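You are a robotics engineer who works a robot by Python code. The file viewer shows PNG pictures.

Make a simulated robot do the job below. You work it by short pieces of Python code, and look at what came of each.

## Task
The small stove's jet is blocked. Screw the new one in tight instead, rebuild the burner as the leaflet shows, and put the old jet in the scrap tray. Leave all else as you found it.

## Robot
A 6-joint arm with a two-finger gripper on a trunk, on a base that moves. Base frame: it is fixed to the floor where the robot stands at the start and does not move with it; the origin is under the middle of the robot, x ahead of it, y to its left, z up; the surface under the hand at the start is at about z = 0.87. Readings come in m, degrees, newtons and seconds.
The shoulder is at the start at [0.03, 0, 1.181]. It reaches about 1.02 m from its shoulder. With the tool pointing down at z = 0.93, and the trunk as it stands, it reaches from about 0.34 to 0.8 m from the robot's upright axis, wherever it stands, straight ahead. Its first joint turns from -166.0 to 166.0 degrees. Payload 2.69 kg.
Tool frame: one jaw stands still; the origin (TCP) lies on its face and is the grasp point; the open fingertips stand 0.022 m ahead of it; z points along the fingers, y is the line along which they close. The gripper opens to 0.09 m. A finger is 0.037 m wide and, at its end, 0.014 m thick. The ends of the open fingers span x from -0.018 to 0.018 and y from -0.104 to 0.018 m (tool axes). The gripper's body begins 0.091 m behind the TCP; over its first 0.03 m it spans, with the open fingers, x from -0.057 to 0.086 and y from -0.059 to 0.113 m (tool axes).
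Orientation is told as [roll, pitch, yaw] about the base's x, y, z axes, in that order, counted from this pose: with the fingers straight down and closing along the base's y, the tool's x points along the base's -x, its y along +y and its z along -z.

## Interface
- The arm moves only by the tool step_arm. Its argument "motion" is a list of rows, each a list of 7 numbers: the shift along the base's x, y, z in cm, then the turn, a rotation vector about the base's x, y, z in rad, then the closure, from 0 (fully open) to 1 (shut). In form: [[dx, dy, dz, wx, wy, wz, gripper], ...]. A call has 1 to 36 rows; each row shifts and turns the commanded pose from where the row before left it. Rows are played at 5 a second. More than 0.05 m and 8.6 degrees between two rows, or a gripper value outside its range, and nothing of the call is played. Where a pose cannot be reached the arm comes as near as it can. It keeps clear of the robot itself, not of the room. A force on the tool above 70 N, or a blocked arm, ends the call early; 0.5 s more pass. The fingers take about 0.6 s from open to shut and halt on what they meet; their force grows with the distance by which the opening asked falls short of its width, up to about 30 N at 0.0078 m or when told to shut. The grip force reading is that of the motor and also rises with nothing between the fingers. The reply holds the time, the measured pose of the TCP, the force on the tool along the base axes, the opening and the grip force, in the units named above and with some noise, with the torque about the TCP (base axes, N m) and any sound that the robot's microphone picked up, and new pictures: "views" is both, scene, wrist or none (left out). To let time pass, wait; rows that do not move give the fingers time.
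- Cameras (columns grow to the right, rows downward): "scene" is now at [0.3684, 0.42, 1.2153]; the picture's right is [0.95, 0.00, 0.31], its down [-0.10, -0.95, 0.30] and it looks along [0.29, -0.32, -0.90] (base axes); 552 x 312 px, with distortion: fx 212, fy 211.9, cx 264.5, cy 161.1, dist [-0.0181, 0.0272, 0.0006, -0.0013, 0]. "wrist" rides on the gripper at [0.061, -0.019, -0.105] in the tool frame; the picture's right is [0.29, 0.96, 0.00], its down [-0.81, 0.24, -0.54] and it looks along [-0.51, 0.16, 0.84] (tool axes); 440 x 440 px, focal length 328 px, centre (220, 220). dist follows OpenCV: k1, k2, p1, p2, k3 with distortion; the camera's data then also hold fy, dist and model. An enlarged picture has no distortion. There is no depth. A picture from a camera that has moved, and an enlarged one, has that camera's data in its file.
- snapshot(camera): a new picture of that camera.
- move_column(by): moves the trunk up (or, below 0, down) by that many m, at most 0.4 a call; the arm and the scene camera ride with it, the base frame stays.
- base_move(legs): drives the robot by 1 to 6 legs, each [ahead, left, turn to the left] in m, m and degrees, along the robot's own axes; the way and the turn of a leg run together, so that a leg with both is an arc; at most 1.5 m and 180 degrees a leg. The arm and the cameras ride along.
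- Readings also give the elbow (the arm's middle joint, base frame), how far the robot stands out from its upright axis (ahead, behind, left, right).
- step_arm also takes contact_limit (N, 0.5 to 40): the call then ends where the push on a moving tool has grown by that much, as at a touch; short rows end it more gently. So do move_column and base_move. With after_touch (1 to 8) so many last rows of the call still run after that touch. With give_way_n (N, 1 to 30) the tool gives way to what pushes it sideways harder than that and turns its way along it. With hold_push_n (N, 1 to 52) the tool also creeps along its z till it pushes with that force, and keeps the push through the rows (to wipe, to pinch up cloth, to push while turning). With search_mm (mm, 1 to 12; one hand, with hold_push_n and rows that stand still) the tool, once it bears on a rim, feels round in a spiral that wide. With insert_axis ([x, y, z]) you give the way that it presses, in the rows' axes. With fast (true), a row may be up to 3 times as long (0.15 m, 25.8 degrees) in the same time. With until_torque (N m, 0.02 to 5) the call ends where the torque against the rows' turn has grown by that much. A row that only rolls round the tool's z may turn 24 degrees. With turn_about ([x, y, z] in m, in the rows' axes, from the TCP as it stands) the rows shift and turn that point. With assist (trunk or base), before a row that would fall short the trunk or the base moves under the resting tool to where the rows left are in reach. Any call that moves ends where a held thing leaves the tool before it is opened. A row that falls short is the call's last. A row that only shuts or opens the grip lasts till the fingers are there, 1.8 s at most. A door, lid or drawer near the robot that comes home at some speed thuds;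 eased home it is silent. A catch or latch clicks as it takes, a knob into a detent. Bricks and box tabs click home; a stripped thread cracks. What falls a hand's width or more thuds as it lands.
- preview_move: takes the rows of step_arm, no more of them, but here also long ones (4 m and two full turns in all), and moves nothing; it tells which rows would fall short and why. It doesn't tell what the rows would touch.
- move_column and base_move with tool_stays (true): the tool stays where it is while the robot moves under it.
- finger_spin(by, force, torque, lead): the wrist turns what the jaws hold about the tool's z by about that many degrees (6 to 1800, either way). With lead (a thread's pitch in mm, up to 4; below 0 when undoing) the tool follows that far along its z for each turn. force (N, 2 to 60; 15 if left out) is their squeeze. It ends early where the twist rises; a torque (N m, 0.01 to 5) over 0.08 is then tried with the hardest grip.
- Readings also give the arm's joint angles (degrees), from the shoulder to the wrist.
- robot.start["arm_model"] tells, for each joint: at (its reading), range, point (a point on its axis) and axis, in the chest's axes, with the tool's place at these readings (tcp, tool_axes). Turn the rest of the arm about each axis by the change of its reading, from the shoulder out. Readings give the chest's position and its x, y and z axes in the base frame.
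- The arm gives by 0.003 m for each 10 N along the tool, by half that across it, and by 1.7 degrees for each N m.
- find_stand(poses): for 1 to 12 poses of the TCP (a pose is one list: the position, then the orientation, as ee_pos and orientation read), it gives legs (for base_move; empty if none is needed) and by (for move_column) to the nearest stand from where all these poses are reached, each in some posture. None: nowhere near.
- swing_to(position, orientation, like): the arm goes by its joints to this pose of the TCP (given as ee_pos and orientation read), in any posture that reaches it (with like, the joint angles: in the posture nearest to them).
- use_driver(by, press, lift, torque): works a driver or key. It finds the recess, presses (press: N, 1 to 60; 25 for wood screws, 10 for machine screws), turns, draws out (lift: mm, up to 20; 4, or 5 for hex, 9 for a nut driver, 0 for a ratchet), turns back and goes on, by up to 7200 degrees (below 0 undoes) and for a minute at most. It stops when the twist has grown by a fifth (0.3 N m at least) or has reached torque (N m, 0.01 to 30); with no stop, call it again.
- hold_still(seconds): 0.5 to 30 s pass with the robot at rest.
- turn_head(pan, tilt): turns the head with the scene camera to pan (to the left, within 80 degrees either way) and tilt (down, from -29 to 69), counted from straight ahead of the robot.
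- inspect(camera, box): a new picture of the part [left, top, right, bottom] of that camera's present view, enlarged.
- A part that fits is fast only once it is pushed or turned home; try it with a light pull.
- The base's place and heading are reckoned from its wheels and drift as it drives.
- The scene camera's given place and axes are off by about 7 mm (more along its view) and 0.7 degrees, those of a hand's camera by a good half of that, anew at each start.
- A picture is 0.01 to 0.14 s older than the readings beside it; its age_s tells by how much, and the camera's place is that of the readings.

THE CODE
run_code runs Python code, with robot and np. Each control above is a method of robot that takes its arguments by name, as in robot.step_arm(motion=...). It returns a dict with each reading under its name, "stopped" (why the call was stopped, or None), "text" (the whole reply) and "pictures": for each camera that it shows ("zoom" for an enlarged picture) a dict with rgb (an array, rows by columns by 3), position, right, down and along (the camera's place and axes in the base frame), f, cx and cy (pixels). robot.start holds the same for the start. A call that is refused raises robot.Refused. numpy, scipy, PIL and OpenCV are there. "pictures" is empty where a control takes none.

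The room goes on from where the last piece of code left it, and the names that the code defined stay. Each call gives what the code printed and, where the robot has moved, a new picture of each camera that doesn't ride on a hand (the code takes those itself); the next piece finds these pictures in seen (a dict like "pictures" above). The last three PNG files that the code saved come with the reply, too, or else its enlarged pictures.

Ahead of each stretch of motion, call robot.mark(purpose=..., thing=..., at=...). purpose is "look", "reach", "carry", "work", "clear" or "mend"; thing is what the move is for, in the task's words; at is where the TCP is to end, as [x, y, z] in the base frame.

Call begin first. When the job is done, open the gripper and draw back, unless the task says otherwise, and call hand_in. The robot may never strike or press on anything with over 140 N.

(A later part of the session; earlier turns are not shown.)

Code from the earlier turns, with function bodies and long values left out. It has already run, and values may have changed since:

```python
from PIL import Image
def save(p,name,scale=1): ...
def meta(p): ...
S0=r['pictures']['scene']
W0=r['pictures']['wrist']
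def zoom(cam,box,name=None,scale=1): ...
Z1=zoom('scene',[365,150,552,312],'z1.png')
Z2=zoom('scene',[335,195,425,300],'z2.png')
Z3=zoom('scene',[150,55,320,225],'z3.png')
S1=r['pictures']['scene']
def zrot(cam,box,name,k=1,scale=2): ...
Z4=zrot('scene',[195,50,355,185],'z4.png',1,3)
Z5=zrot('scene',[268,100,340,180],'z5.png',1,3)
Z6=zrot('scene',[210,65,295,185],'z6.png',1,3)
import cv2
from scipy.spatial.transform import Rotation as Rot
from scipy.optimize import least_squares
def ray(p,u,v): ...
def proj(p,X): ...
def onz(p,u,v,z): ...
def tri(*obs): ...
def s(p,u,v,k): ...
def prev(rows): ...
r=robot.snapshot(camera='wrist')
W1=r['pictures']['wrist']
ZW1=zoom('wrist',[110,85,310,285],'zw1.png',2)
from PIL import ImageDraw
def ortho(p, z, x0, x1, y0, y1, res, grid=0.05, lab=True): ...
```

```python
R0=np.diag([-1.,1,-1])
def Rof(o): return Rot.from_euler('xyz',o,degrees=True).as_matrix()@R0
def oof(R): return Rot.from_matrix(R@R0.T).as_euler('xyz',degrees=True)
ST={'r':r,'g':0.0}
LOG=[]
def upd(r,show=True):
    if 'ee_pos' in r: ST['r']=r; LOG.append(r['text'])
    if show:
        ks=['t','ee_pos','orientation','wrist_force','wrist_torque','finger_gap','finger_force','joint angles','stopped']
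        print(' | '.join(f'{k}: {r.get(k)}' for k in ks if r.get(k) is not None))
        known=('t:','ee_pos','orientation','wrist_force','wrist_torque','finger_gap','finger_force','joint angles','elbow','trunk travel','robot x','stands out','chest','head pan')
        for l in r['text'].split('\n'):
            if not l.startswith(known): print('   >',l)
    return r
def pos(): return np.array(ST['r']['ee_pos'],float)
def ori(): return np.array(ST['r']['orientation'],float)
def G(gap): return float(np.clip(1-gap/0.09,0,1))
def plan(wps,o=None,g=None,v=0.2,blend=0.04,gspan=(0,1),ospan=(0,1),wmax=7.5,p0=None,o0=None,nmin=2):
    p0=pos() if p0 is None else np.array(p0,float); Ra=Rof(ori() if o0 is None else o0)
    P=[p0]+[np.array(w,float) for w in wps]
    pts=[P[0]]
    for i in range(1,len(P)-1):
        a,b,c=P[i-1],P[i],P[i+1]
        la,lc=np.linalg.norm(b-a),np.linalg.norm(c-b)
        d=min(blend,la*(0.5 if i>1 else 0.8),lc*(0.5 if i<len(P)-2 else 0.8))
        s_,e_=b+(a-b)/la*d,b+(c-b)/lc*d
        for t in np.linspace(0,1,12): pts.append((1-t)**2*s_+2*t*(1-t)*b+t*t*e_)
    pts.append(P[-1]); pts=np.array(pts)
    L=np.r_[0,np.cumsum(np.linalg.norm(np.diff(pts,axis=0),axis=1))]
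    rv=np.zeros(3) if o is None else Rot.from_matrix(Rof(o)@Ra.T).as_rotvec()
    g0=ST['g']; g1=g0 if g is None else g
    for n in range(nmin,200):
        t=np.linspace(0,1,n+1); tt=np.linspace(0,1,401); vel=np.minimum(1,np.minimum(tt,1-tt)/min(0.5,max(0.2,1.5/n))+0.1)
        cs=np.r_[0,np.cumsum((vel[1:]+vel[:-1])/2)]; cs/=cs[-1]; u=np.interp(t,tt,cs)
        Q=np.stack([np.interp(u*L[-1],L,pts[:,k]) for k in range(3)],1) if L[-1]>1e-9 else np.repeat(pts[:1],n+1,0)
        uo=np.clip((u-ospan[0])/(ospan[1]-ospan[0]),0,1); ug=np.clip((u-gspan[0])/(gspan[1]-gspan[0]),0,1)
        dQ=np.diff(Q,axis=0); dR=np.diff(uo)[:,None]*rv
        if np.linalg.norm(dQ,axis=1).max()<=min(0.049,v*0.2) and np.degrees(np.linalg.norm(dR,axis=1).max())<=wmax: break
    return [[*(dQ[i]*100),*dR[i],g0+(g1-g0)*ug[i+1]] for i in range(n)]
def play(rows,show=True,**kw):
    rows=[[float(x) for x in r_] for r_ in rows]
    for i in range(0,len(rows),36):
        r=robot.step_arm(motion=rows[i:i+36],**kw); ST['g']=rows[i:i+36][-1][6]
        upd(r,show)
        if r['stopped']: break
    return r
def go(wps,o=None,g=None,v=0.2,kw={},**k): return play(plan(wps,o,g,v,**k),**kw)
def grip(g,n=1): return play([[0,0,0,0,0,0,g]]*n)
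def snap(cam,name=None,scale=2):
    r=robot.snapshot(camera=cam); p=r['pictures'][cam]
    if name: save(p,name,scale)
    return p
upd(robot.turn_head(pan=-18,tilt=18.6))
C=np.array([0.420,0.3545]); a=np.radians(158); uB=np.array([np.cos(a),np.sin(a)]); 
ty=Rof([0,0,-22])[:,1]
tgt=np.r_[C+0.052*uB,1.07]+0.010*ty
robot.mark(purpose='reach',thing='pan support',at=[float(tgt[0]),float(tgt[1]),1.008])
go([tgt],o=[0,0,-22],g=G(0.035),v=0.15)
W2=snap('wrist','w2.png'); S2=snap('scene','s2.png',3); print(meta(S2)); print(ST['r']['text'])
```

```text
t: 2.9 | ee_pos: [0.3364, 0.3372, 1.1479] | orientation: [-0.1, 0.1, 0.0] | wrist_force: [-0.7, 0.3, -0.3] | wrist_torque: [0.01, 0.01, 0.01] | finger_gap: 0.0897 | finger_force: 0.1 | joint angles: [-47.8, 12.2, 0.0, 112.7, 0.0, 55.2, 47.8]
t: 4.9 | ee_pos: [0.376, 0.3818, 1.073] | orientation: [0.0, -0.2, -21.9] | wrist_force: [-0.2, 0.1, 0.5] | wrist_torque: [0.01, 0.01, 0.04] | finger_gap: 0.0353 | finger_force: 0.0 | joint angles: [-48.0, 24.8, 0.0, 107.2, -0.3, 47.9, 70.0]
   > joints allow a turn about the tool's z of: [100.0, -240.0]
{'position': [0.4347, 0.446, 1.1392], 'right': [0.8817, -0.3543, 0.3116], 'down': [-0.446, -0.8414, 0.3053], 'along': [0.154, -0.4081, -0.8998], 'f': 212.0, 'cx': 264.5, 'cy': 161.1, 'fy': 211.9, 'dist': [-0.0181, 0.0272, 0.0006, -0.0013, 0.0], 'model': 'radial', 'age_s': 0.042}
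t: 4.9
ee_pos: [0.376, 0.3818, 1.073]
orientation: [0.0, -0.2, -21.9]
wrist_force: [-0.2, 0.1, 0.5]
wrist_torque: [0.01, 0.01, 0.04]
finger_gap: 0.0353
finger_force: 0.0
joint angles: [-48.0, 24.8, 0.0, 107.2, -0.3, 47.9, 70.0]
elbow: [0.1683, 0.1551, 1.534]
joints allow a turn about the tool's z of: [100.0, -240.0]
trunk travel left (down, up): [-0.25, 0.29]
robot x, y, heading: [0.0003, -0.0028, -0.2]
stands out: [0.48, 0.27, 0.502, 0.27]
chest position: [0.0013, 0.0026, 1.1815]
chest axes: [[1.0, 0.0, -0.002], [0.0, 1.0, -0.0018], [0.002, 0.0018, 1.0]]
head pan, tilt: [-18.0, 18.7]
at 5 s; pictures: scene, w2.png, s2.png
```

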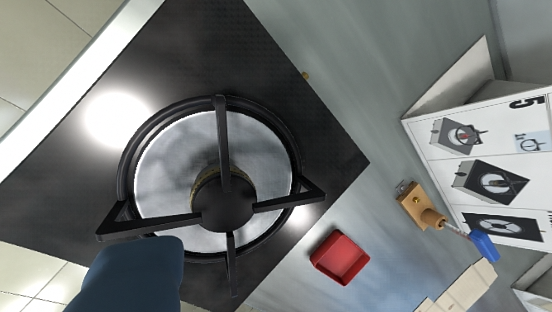

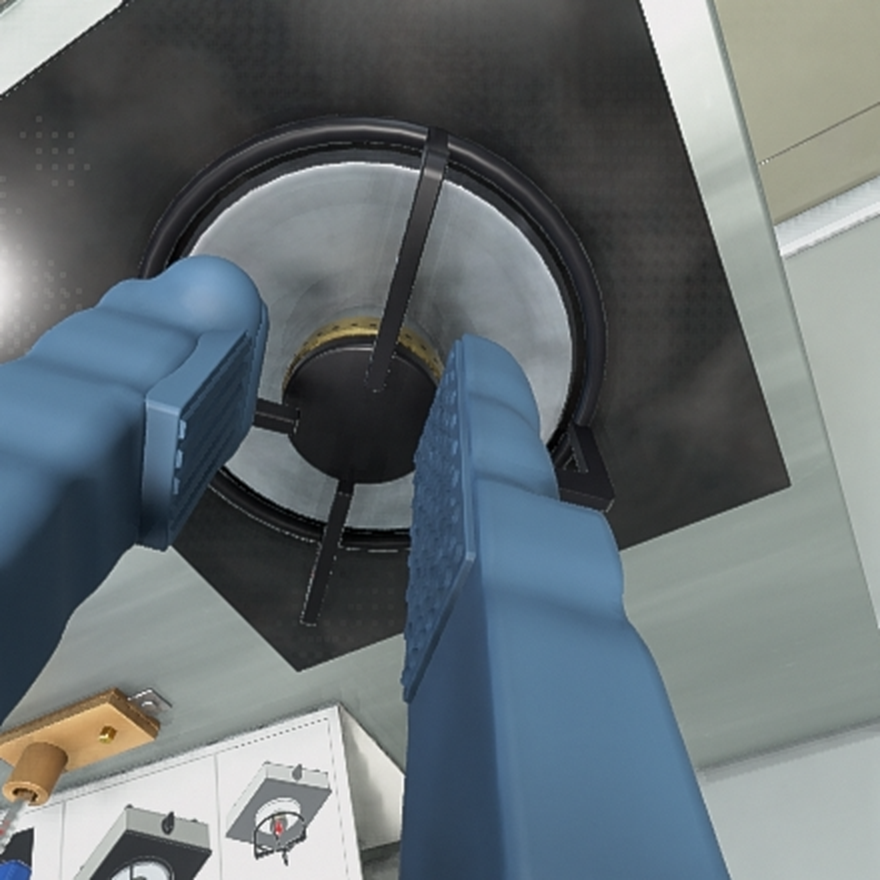

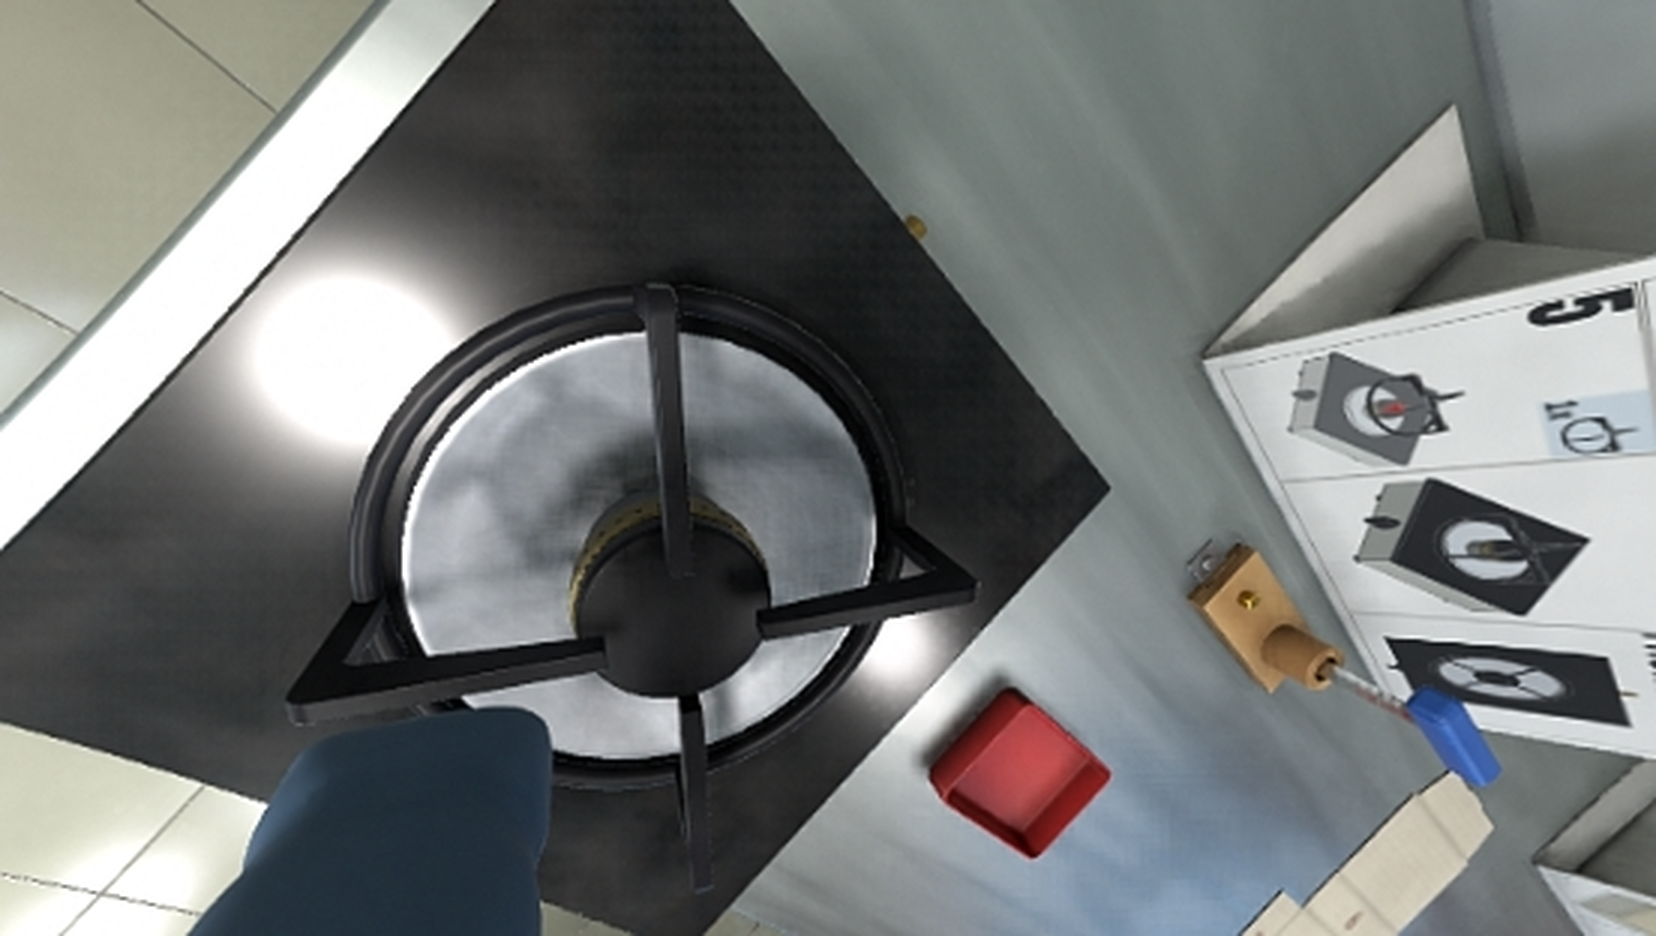

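```python
ZW2=zoom('wrist',[100,50,300,250],'zw2.png',2); ZS2=zoom('scene',[85,170,335,305],'zs2.png',3); ZS2b=zoom('scene',[340,100,520,270],'zs2b.png',3)
def n(p,u,v,k): return (p,u/k,v/k)
print('B tip',tri(n(W2,376,389,2),n(S2,604,660,3)))
print('C tip',tri(n(W2,346,484,2),n(S2,760,628,3),n(W0,394,450,2),n(S0,789,472,3)))
print('C out',tri(n(W2,310,624,2),n(S2,976,590,3),n(W0,316,538,2),n(S0,925,511,3)))
print('BR',tri(n(W2,301,671,2),n(S2,1110,489,3),n(W0,246,579,2),n(S0,1024,517,3)))
print('BR wrist only',tri(n(W2,301,671,2),n(W0,246,579,2)),'scene only',tri(n(S2,1110,489,3),n(S0,1024,517,3),n(S1,503,289,3)))
```

```text
B tip (array([0.3998, 0.3605, 0.9994]), [2.8, 2.8])
C tip (array([0.437 , 0.3468, 0.9993]), [4.0, 2.9, 2.6, 1.1])
C out (array([0.4973, 0.3232, 1.0012]), [5.0, 3.5, 2.8, 3.4])
BR (array([0.5914, 0.2887, 0.9472]), [3.7, 3.5, 3.4, 3.3])
BR wrist only (array([0.5881, 0.288 , 0.954 ]), [0.7, 0.7]) scene only (array([0.6021, 0.2814, 0.9315]), [2.4, 2.4, 2.5])
at 5 s; pictures: zw2.png, zs2.png, zs2b.png
```

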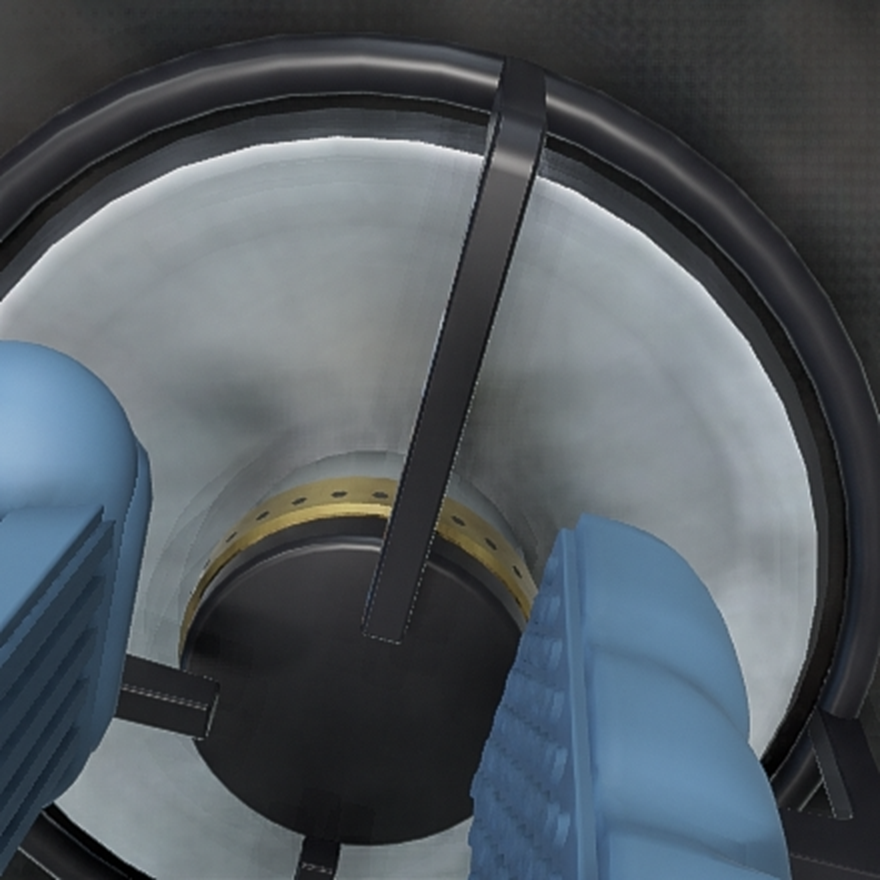

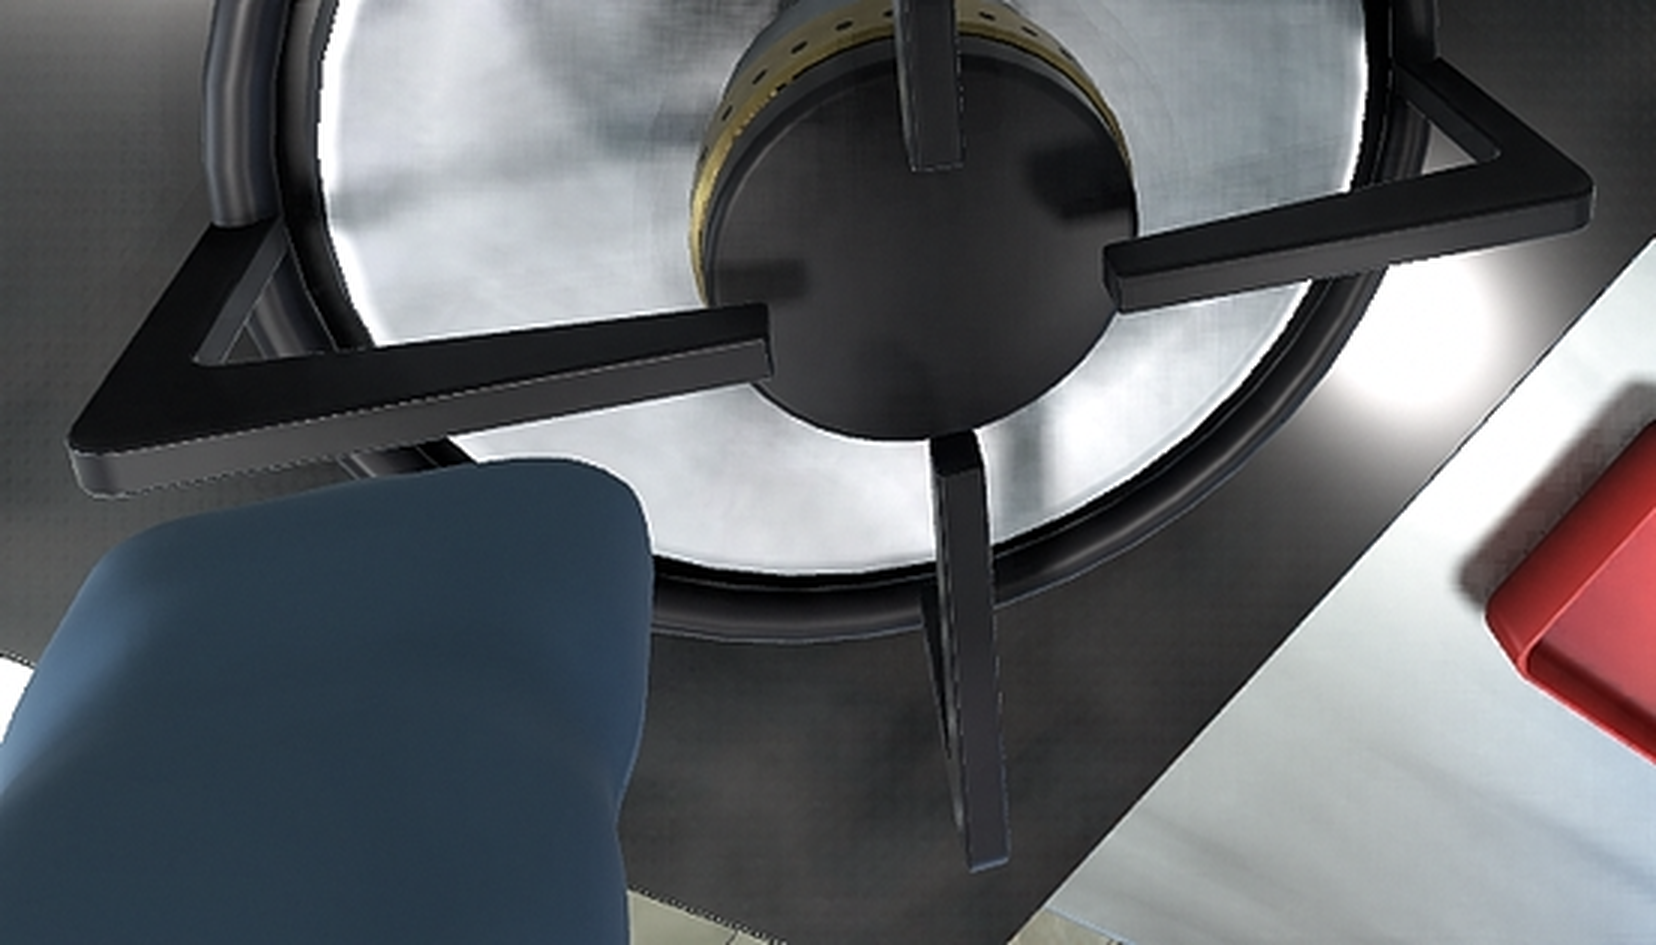

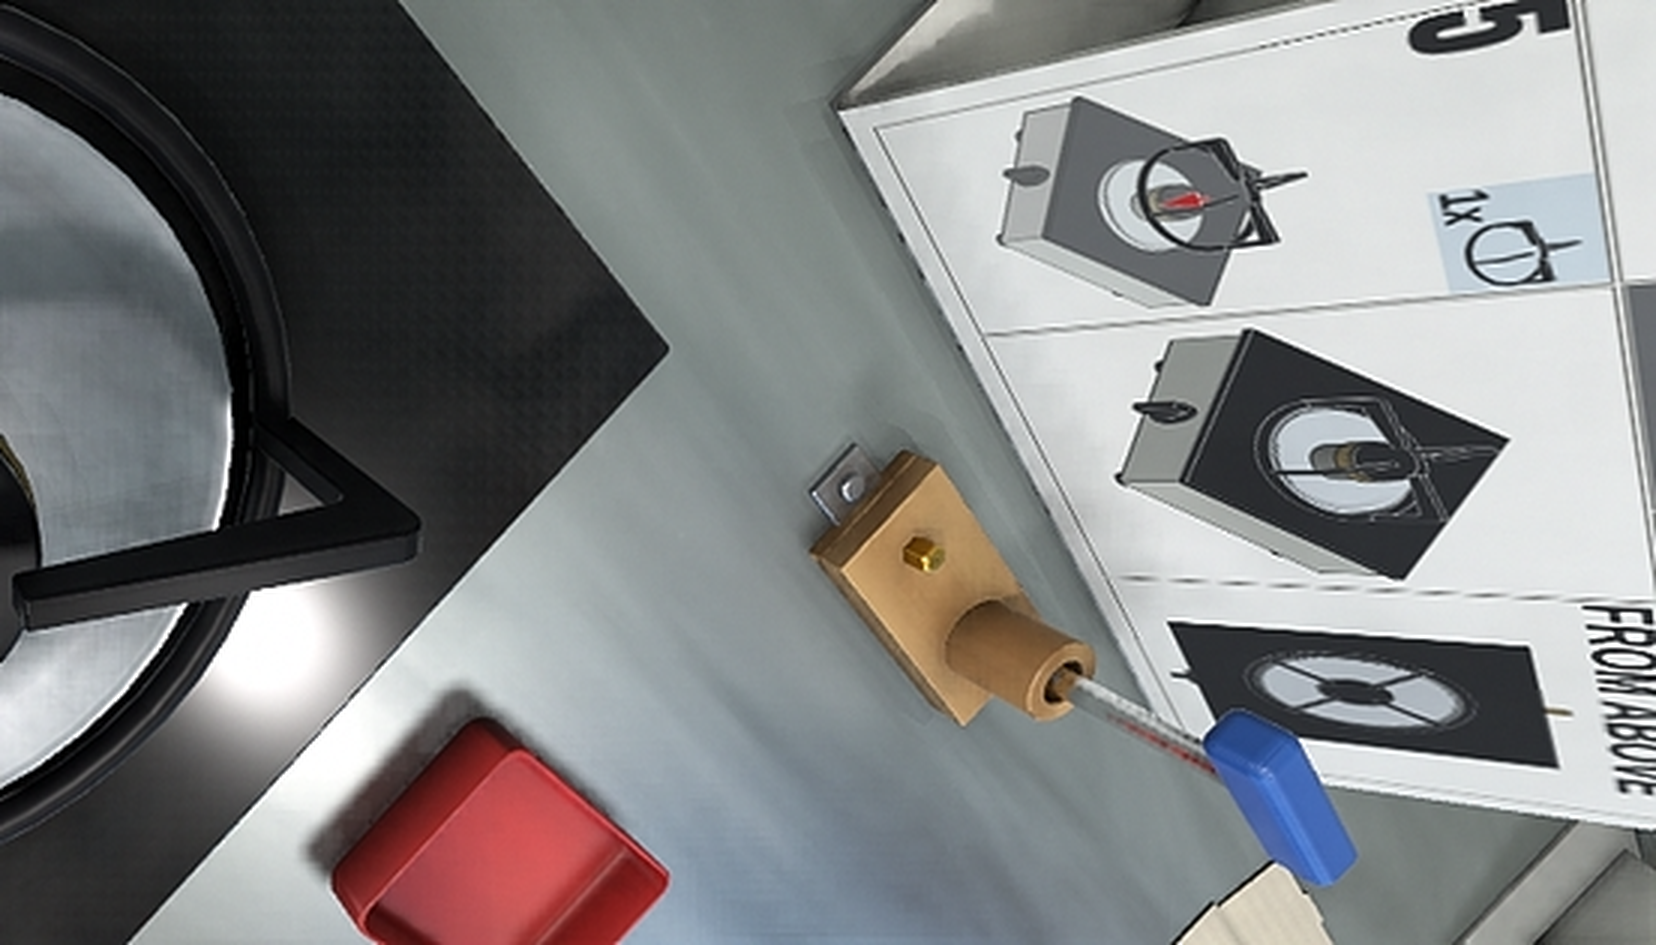

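```python
def kind(p): return p.get('kind')
for p in (S0,S1,S2,Z1,Z2,Z3,Z4,Z5,Z6,ZS2,ZS2b): p['kind']='s'
for p in (W0,W1,W2,ZW1,ZW2): p['kind']='w'
_zoom0=zoom; _snap0=snap
ALL=[]
def zoom(cam,box,name=None,scale=1):
    p=_zoom0(cam,box,name,scale); p['kind']=cam[0]; p['tcp']=pos(); p['o']=ori(); return p
def snap(cam,name=None,scale=2):
    p=_snap0(cam,name,scale); p['kind']=cam[0]; p['tcp']=pos(); p['o']=ori(); return p
CAL={'s':np.zeros(6),'w':np.zeros(6)}
def cor(p,cal=None):
    c=(cal or CAL)[p['kind']]; Rc=np.stack([p['right'],p['down'],p['along']],1).astype(float)
    U,_,Vt=np.linalg.svd(Rc); Rc=U@Vt
    q=dict(p); q['position']=np.array(p['position'])+Rc@c[:3]; Rn=Rc@Rot.from_rotvec(c[3:]).as_matrix()
    q['right'],q['down'],q['along']=Rn.T; return q
def unrot(p,u,v,k):  # from a picture turned by rot90 and scaled by k
    W=p['rgb'].shape[1]; return (p,W-v/k,u/k)
OBS={
'BR':[n(W0,246,579,2),n(W2,301,671,2),n(S0,1024,517,3),n(S1,503,289,3),n(ZS2b,669,348,3),unrot(Z6,249,1492,3)],
'FL':[n(S0,180,270,3),n(W0,703,32,2)],
'FR':[n(S0,583,769,3),n(W0,78,112,2)],
'BL':[n(W0,661,545,2),n(W2,790,485,2)],
'leaf':[n(S0,1113,476,3),n(W0,234,624,2),n(W2,338,705,2),n(ZS2b,836,110,3),unrot(Z6,113,1223,3)],
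'foot':[n(S0,1311,367,3),n(W0,281,758,2),n(S1,752,111,3),n(S2,1454,104,3)],
'jet':[n(Z2,231,98,1),n(ZS2b,931,556,3),n(W2,105,737,2),unrot(Z6,650,1095,3)],
'Btip':[n(ZW2,382,638,2),n(ZS2,768,357,3),n(Z3,262,169,1)],
'Ctip':[n(ZW2,319,868,2),n(ZS2,1119,295,3),n(ZW1,378,622,2),n(Z3,326,192,1)],
'Atip':[n(ZW2,210,722,2),n(ZS2,957,472,3),n(ZW1,353,504,2),n(Z3,281,213,1)],
'Dtip':[n(ZS2,937,167,3),n(Z3,308,145,1)],
'Cout':[n(ZS2,1588,208,3),n(ZW1,208,812,2),n(W2,310,624,2),n(Z3,411,214,1)],
'Aout':[n(ZS2,989,865,3),n(ZW1,67,313,2),n(Z3,248,303,1)],
}
def T(*obs): return tri(*[(cor(p),u,v) for p,u,v in obs])
def bundle(OBS,verbose=True,extra=None):
    names=list(OBS); X0=np.array([T(*OBS[k])[0] for k in names])
    def res(x,det=False):
        cal={'s':x[:6],'w':x[6:12]}; X=x[12:].reshape(-1,3); out=[];D={}
        cache={}
        for i,k in enumerate(names):
            D[k]=[]
            for p,u,v in OBS[k]:
                if id(p) not in cache: cache[id(p)]=cor(p,cal)
                q=cache[id(p)]; e=(proj(q,X[i])[0]-[u,v])/p['f']
                dist=np.linalg.norm(X[i]-q['position']); sig=np.sqrt((0.5/p['f'])**2+0.001**2+(0.0002/dist)**2)
                out+=list(e/sig); D[k].append(round(float(np.linalg.norm(e)*dist*1000),1))
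        out+=list(x[:3]/[0.004,0.004,0.007])+list(x[3:6]/np.radians(0.5))+list(x[6:9]/[0.0025,0.0025,0.004])+list(x[9:12]/np.radians(0.3))
        if extra: out+=list(extra(dict(zip(names,X)),cal))
        return D if det else np.array(out)
    sol=least_squares(res,np.r_[CAL['s'],CAL['w'],X0.ravel()],loss='soft_l1',f_scale=2,x_scale=0.001)
    x=sol.x; CAL['s'],CAL['w']=x[:6].copy(),x[6:12].copy(); PT=dict(zip(names,x[12:].reshape(-1,3)))
    cov=np.linalg.inv(sol.jac.T@sol.jac); sd=np.sqrt(np.diag(cov)); D=res(x,True)
    if verbose:
        for k,o in (('s',0),('w',6)): print(k,x[o:o+3]*1000,np.degrees(x[o+3:o+6]),'+-',np.round(sd[o:o+3]*1000,1),np.round(np.degrees(sd[o+3:o+6]),2))
        for i,k in enumerate(names): print(k,PT[k],'+-',np.round(sd[12+3*i:15+3*i]*1000,1),D[k])
    return PT
PT=bundle(OBS)
```

```text
s [ 1.801   3.5171 -7.2057] [-0.2193 -0.9578  0.1243] +- [1.4 1.4 1.2] [0.19 0.27 0.09]
w [ 2.6535 -3.5343 -3.3134] [ 0.7326 -0.3715 -0.1438] +- [1.4 1.9 1.2] [0.26 0.21 0.18]
BR [0.5894 0.285  0.9437] +- [1.4 1.6 3.1] [0.2, 0.8, 0.9, 0.5, 0.3, 0.2]
FL [0.2387 0.4186 0.947 ] +- [1.7 1.2 3.1] [0.4, 0.4]
FR [0.3398 0.1806 0.947 ] +- [1.3 2.1 3.1] [0.6, 0.3]
BL [0.4826 0.5224 0.9477] +- [6.6 5.4 9.6] [0.8, 0.4]
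leaf [0.7224 0.2725 0.8668] +- [2.8 2.2 4.4] [2.1, 1.0, 0.9, 0.7, 0.2]
foot [0.9018 0.3421 0.8651] +- [7.3 2.4 6.5] [0.7, 0.6, 2.6, 1.4]
jet [0.7257 0.0987 0.8816] +- [2.9 3.7 4.4] [0.7, 0.4, 2.1, 0.5]
Btip [0.3936 0.3601 1.002 ] +- [1.  1.1 1.9] [0.4, 0.1, 1.1]
Ctip [0.4319 0.3444 1.0017] +- [0.9 1.2 2.1] [0.0, 0.1, 0.8, 1.5]
Atip [0.4046 0.3333 1.0025] +- [1.  1.1 2. ] [0.2, 0.2, 0.8, 1.1]
Dtip [0.4207 0.3742 1.0068] +- [0.9 1.2 2.3] [0.1, 0.1]
Cout [0.4931 0.3205 1.0011] +- [0.9 1.3 2.3] [0.2, 0.5, 0.5, 0.3]
Aout [0.3811 0.2742 1.0038] +- [1.1 1.2 1.9] [0.1, 0.7, 1.8]
at 5 s; pictures: none, as the robot has not moved
```

```python
def overlay(p,lines,name,scale=2,pts=None,calib=True):
    q=cor(p) if calib else p
    im=Image.fromarray(np.asarray(p['rgb']).astype(np.uint8)); im=im.resize((int(im.width*scale),int(im.height*scale)),Image.LANCZOS); d=ImageDraw.Draw(im)
    cols=['red','lime','yellow','cyan','magenta','orange']
    for i,L in enumerate(lines):
        uv=proj(q,np.array(L,float))*scale; d.line([tuple(x) for x in uv],fill=cols[i%6],width=1)
    for X in (pts if pts is not None else []):
        u,v=proj(q,np.array(X,float))[0]*scale; d.line([(u-5,v),(u+5,v)],fill='red'); d.line([(u,v-5),(u,v+5)],fill='red')
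    im.save(name)
def t2b(P,p0=None,o=None): return (pos() if p0 is None else p0)+np.array(P,float)@Rof(ori() if o is None else o).T
def b2t(P,p0=None,o=None): return (np.array(P,float)-(pos() if p0 is None else p0))@Rof(ori() if o is None else o)
def circ(c,r_,N=48): return [[c[0]+r_*np.cos(a),c[1]+r_*np.sin(a),c[2]] for a in np.linspace(0,2*np.pi,N+1)]
pad=t2b([[0.0185,0,-0.03],[0.0185,0,0.022],[-0.0185,0,0.022],[-0.0185,0,-0.03]])
pad2=t2b([[0.0185,0,0],[-0.0185,0,0]])
mv=t2b([[0.0185,-0.0353,-0.03],[0.0185,-0.0353,0.022],[-0.0185,-0.0353,0.022],[-0.0185,-0.0353,-0.03]])
overlay(W2,[pad,pad2,mv],'a.png'); overlay(W2,[pad,pad2,mv],'b.png',calib=False)
overlay(S2,[pad,pad2,t2b([[0.0185,0.014,-0.02],[0.0185,0.014,0.022],[-0.0185,0.014,0.022],[-0.0185,0.014,-0.02]])],'c.png',3)
```

```text
at 5 s; pictures: a.png, b.png, c.png
```

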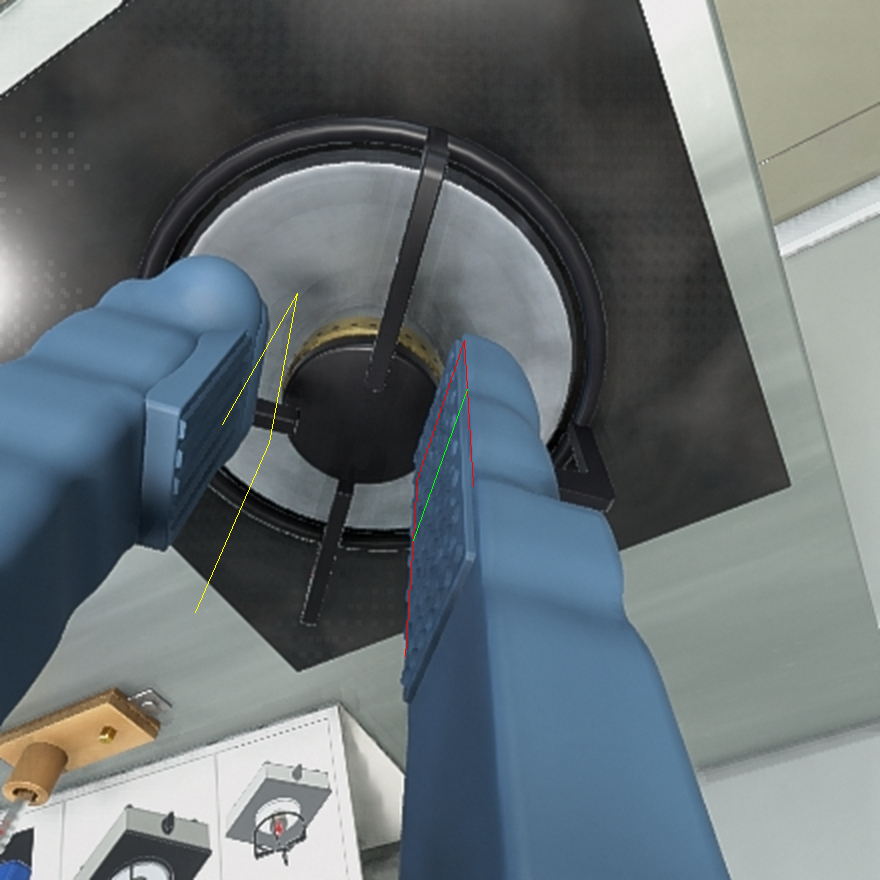

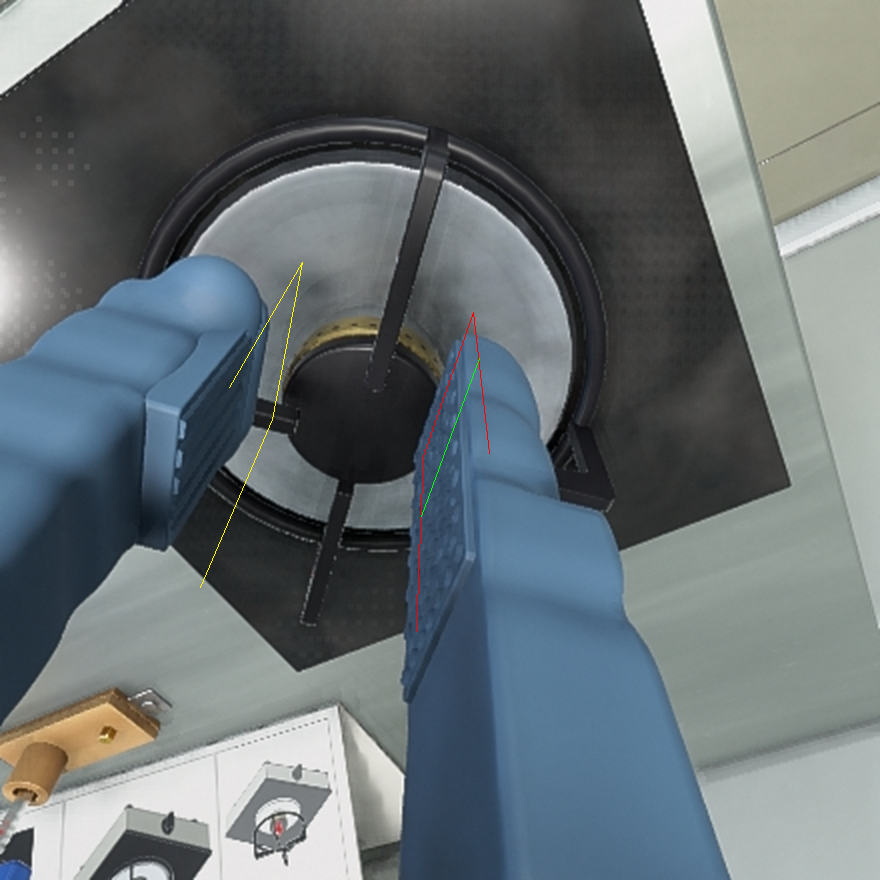

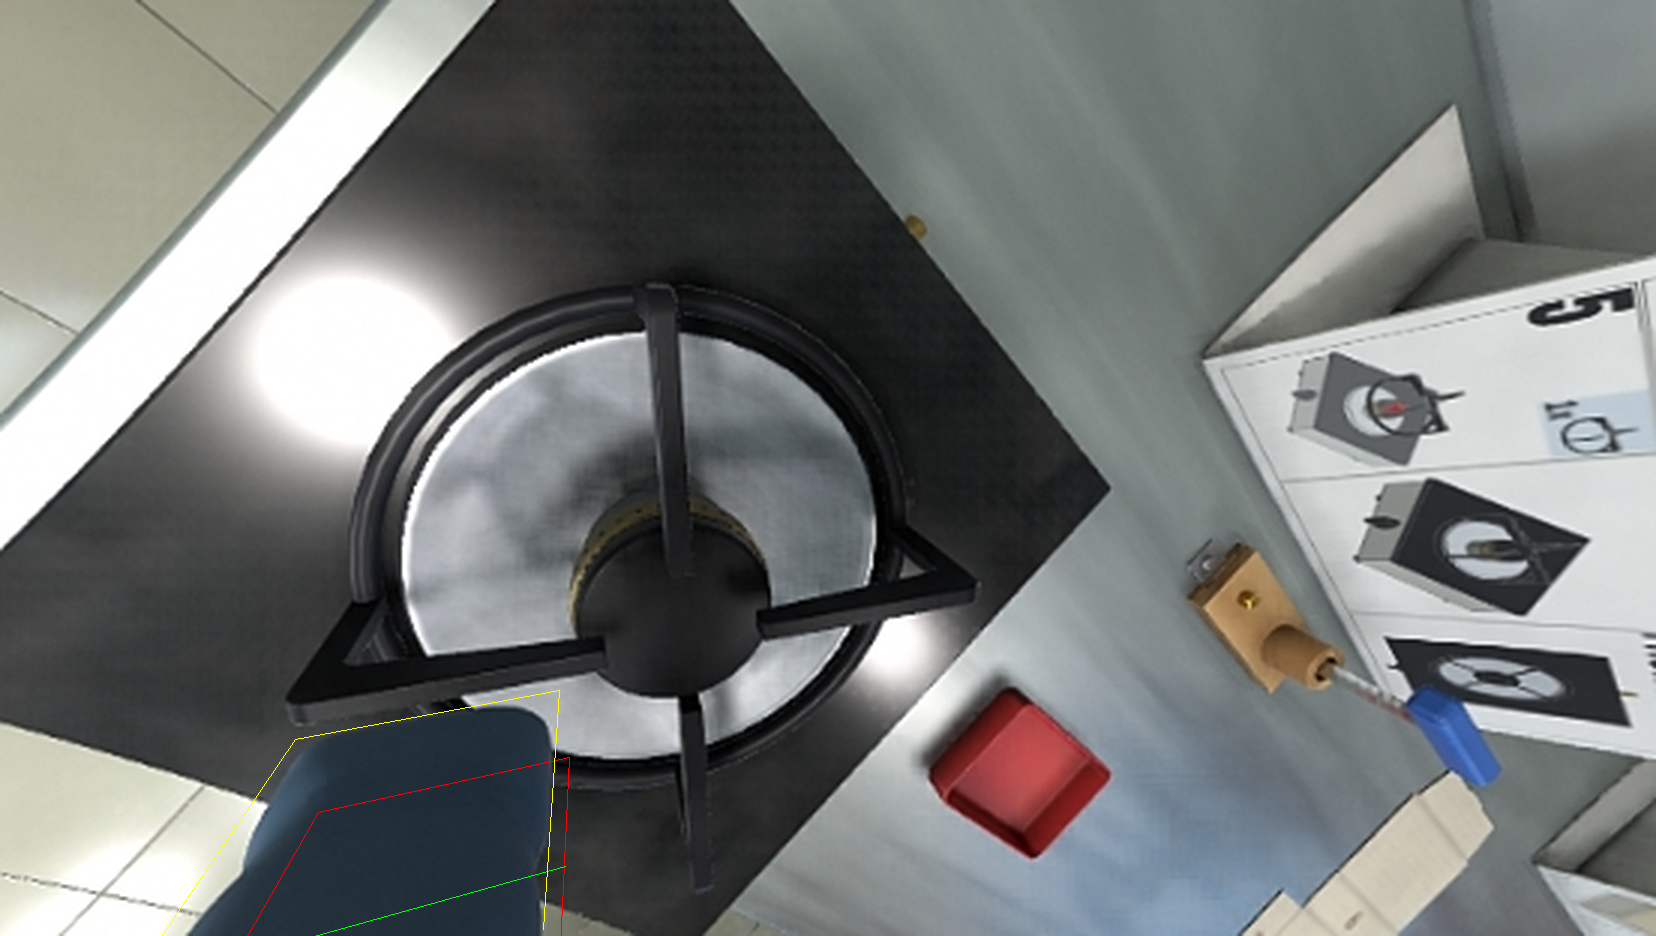

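```python
C=(PT['Btip'][:2]+PT['Ctip'][:2])/2; a=np.radians(158.3); uB=np.array([np.cos(a),np.sin(a)])
oS=[0,0,-21.7]; ty=Rof(oS)[:,1]
gS=np.r_[C+0.054*uB,1.000]+0.0035*ty; print(C,gS)
robot.mark(purpose='reach',thing='pan support',at=gS.tolist())
go([gS+0.003*ty+[0,0,0.03],gS],o=oS,g=G(0.025),v=0.1,blend=0.02)
W3=snap('wrist','w3.png')
grip(1.0)
W3b=snap('wrist','w3b.png'); S3=snap('scene','s3.png',2)
```

```text
[0.4128 0.3522] [0.3639 0.3754 1.    ]
t: 6.8 | ee_pos: [0.364, 0.3754, 0.9987] | orientation: [-0.3, 0.0, -21.9] | wrist_force: [-0.1, -0.3, -0.3] | wrist_torque: [-0.01, -0.03, 0.01] | finger_gap: 0.0247 | finger_force: 0.4 | joint angles: [-48.6, 30.4, 0.0, 111.9, -0.2, 37.8, 70.6]
   > joints allow a turn about the tool's z of: [100.0, -240.0]
t: 7.4 | ee_pos: [0.3628, 0.3759, 0.999] | orientation: [-0.2, 0.0, -21.9] | wrist_force: [-0.2, -1.2, 0.0] | wrist_torque: [-0.04, 0.03, -0.02] | finger_gap: 0.0056 | finger_force: 29.1 | joint angles: [-48.6, 30.3, 0.0, 112.2, -0.1, 37.5, 70.5]
   > mean force: [0.52, 0.23, 0.17]
   > joints allow a turn about the tool's z of: [100.0, -240.0]
at 7 s; pictures: scene, w3.png, w3b.png, s3.png
```

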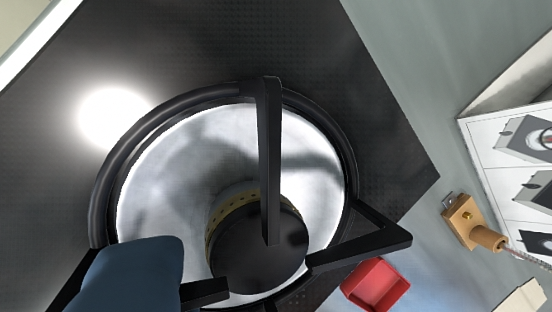

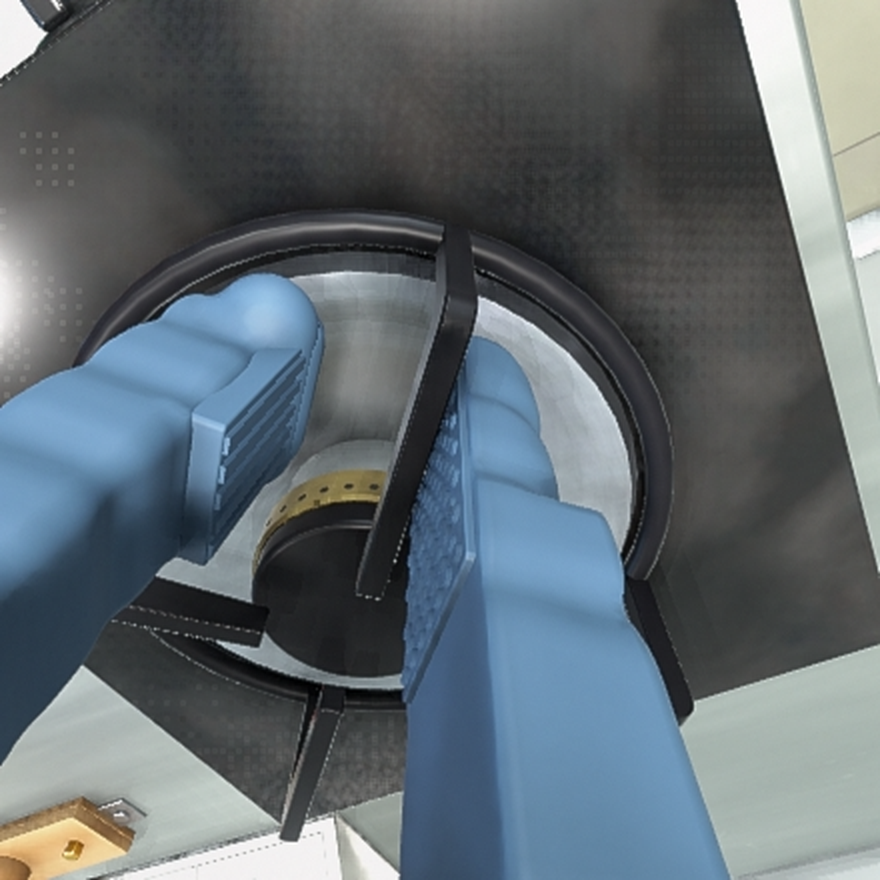

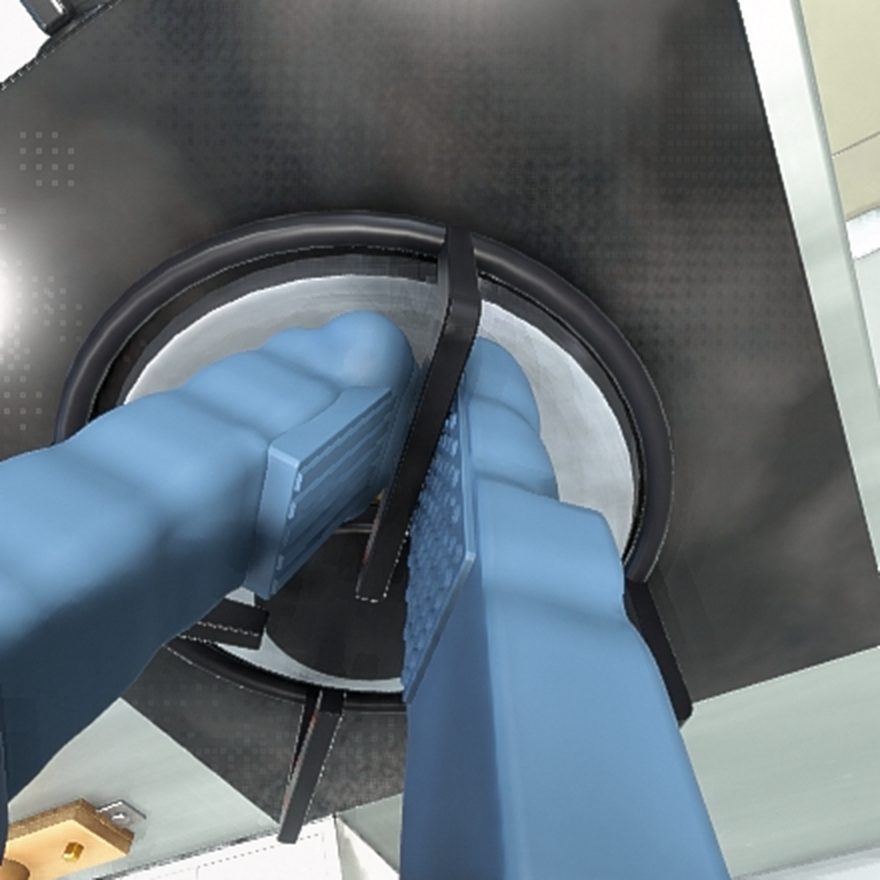

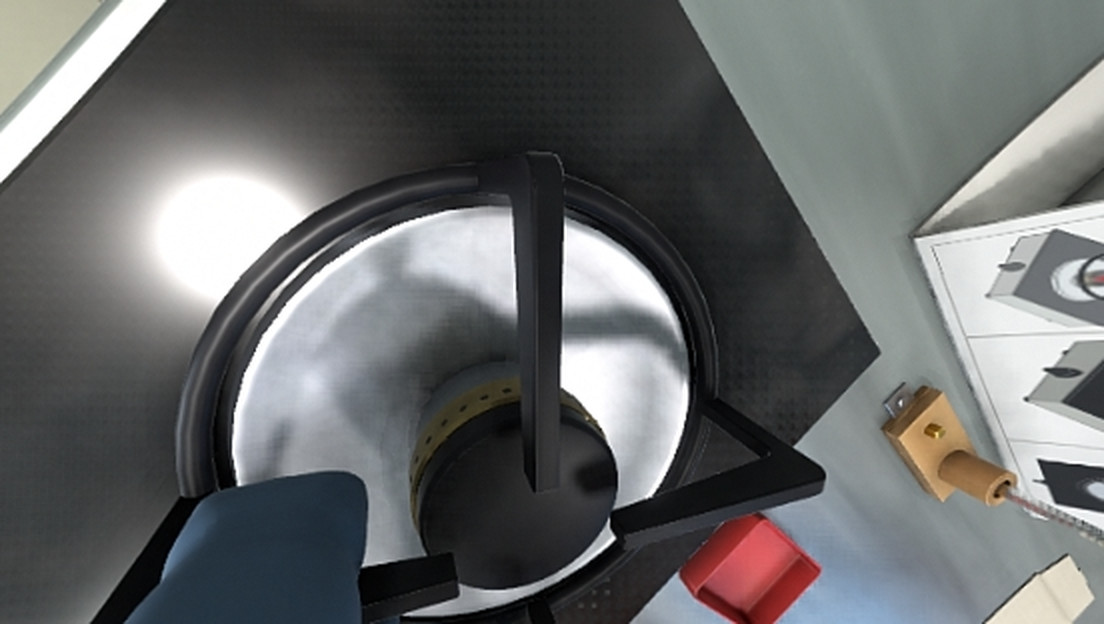

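```python
GS=pos().copy(); GSo=ori().copy()
parkS=np.array([0.585,-0.125]); offS=GS[:2]-C
robot.mark(purpose='carry',thing='pan support',at=[*(parkS+offS).tolist(),0.922])
go([GS+[0,0,0.075]],v=0.1)
W4=snap('wrist','w4.png'); S4=snap('scene','s4.png',2)
```

```text
t: 8.8 | ee_pos: [0.3636, 0.3767, 1.0744] | orientation: [0.0, 0.4, -22.0] | wrist_force: [0.9, -0.2, -3.3] | wrist_torque: [0.08, 0.18, -0.01] | finger_gap: 0.006 | finger_force: 29.7 | joint angles: [-48.3, 23.3, 0.0, 109.2, 0.5, 47.4, 69.9]
   > joints allow a turn about the tool's z of: [100.0, -240.0]
at 9 s; pictures: scene, w4.png, s4.png
```

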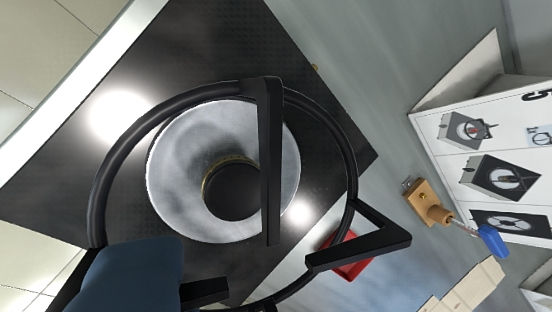

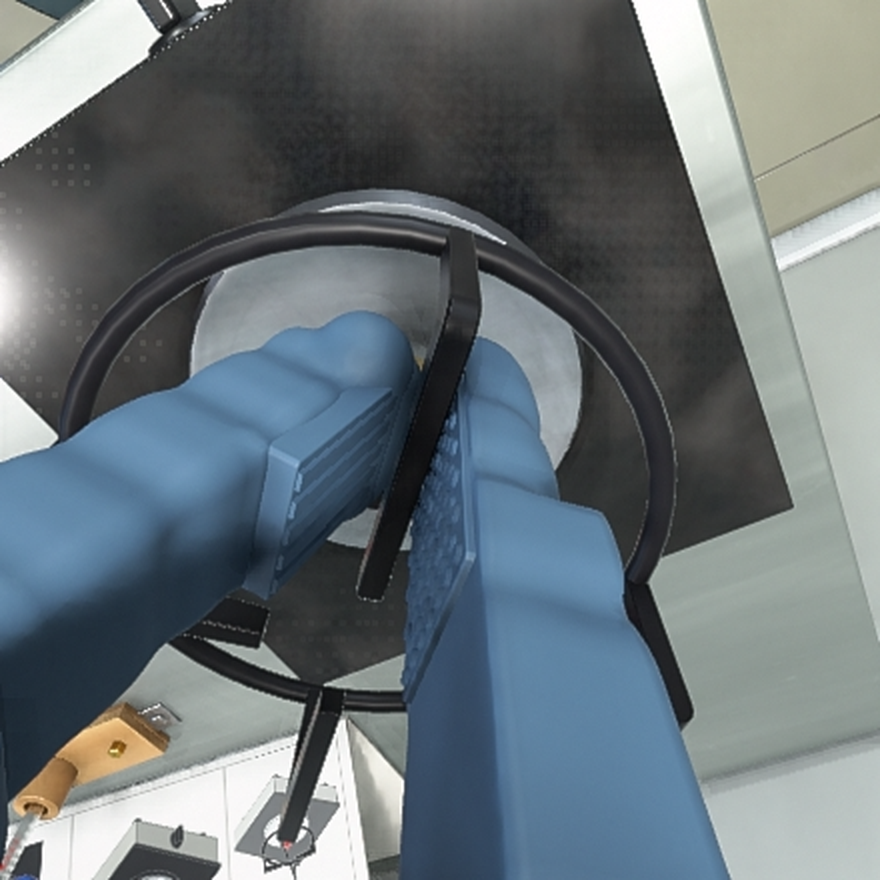

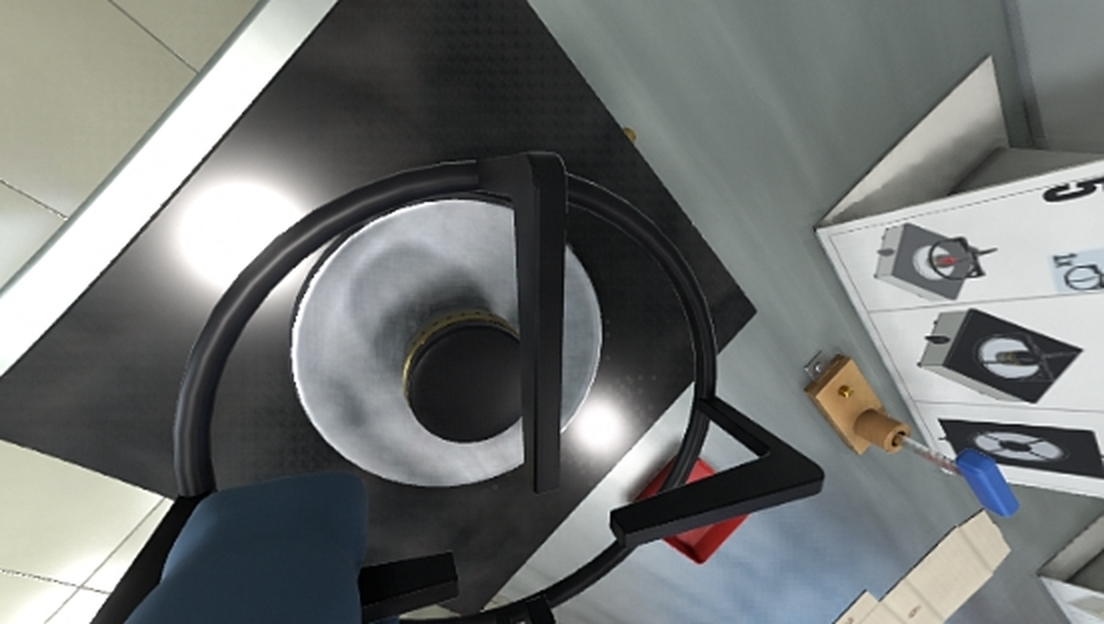

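```python
pS=np.r_[parkS+offS,0.936]
go([[0.43,0.20,1.075],[pS[0],pS[1],1.01],pS],o=GSo,v=0.25,blend=0.08)
W5=snap('wrist','w5.png'); S5=snap('scene','s5.png',3)
```

```text
t: 12.7 | ee_pos: [0.5348, -0.1026, 0.9341] | orientation: [-0.2, -0.1, -21.8] | wrist_force: [-0.2, -0.8, -4.2] | wrist_torque: [0.08, 0.2, 0.06] | finger_gap: 0.006 | finger_force: 29.7 | joint angles: [11.4, 38.2, 0.0, 110.7, -0.4, 30.7, 10.7]
   > joints allow a turn about the tool's z of: [160.0, -180.0]
at 13 s; pictures: scene, w5.png, s5.png
```

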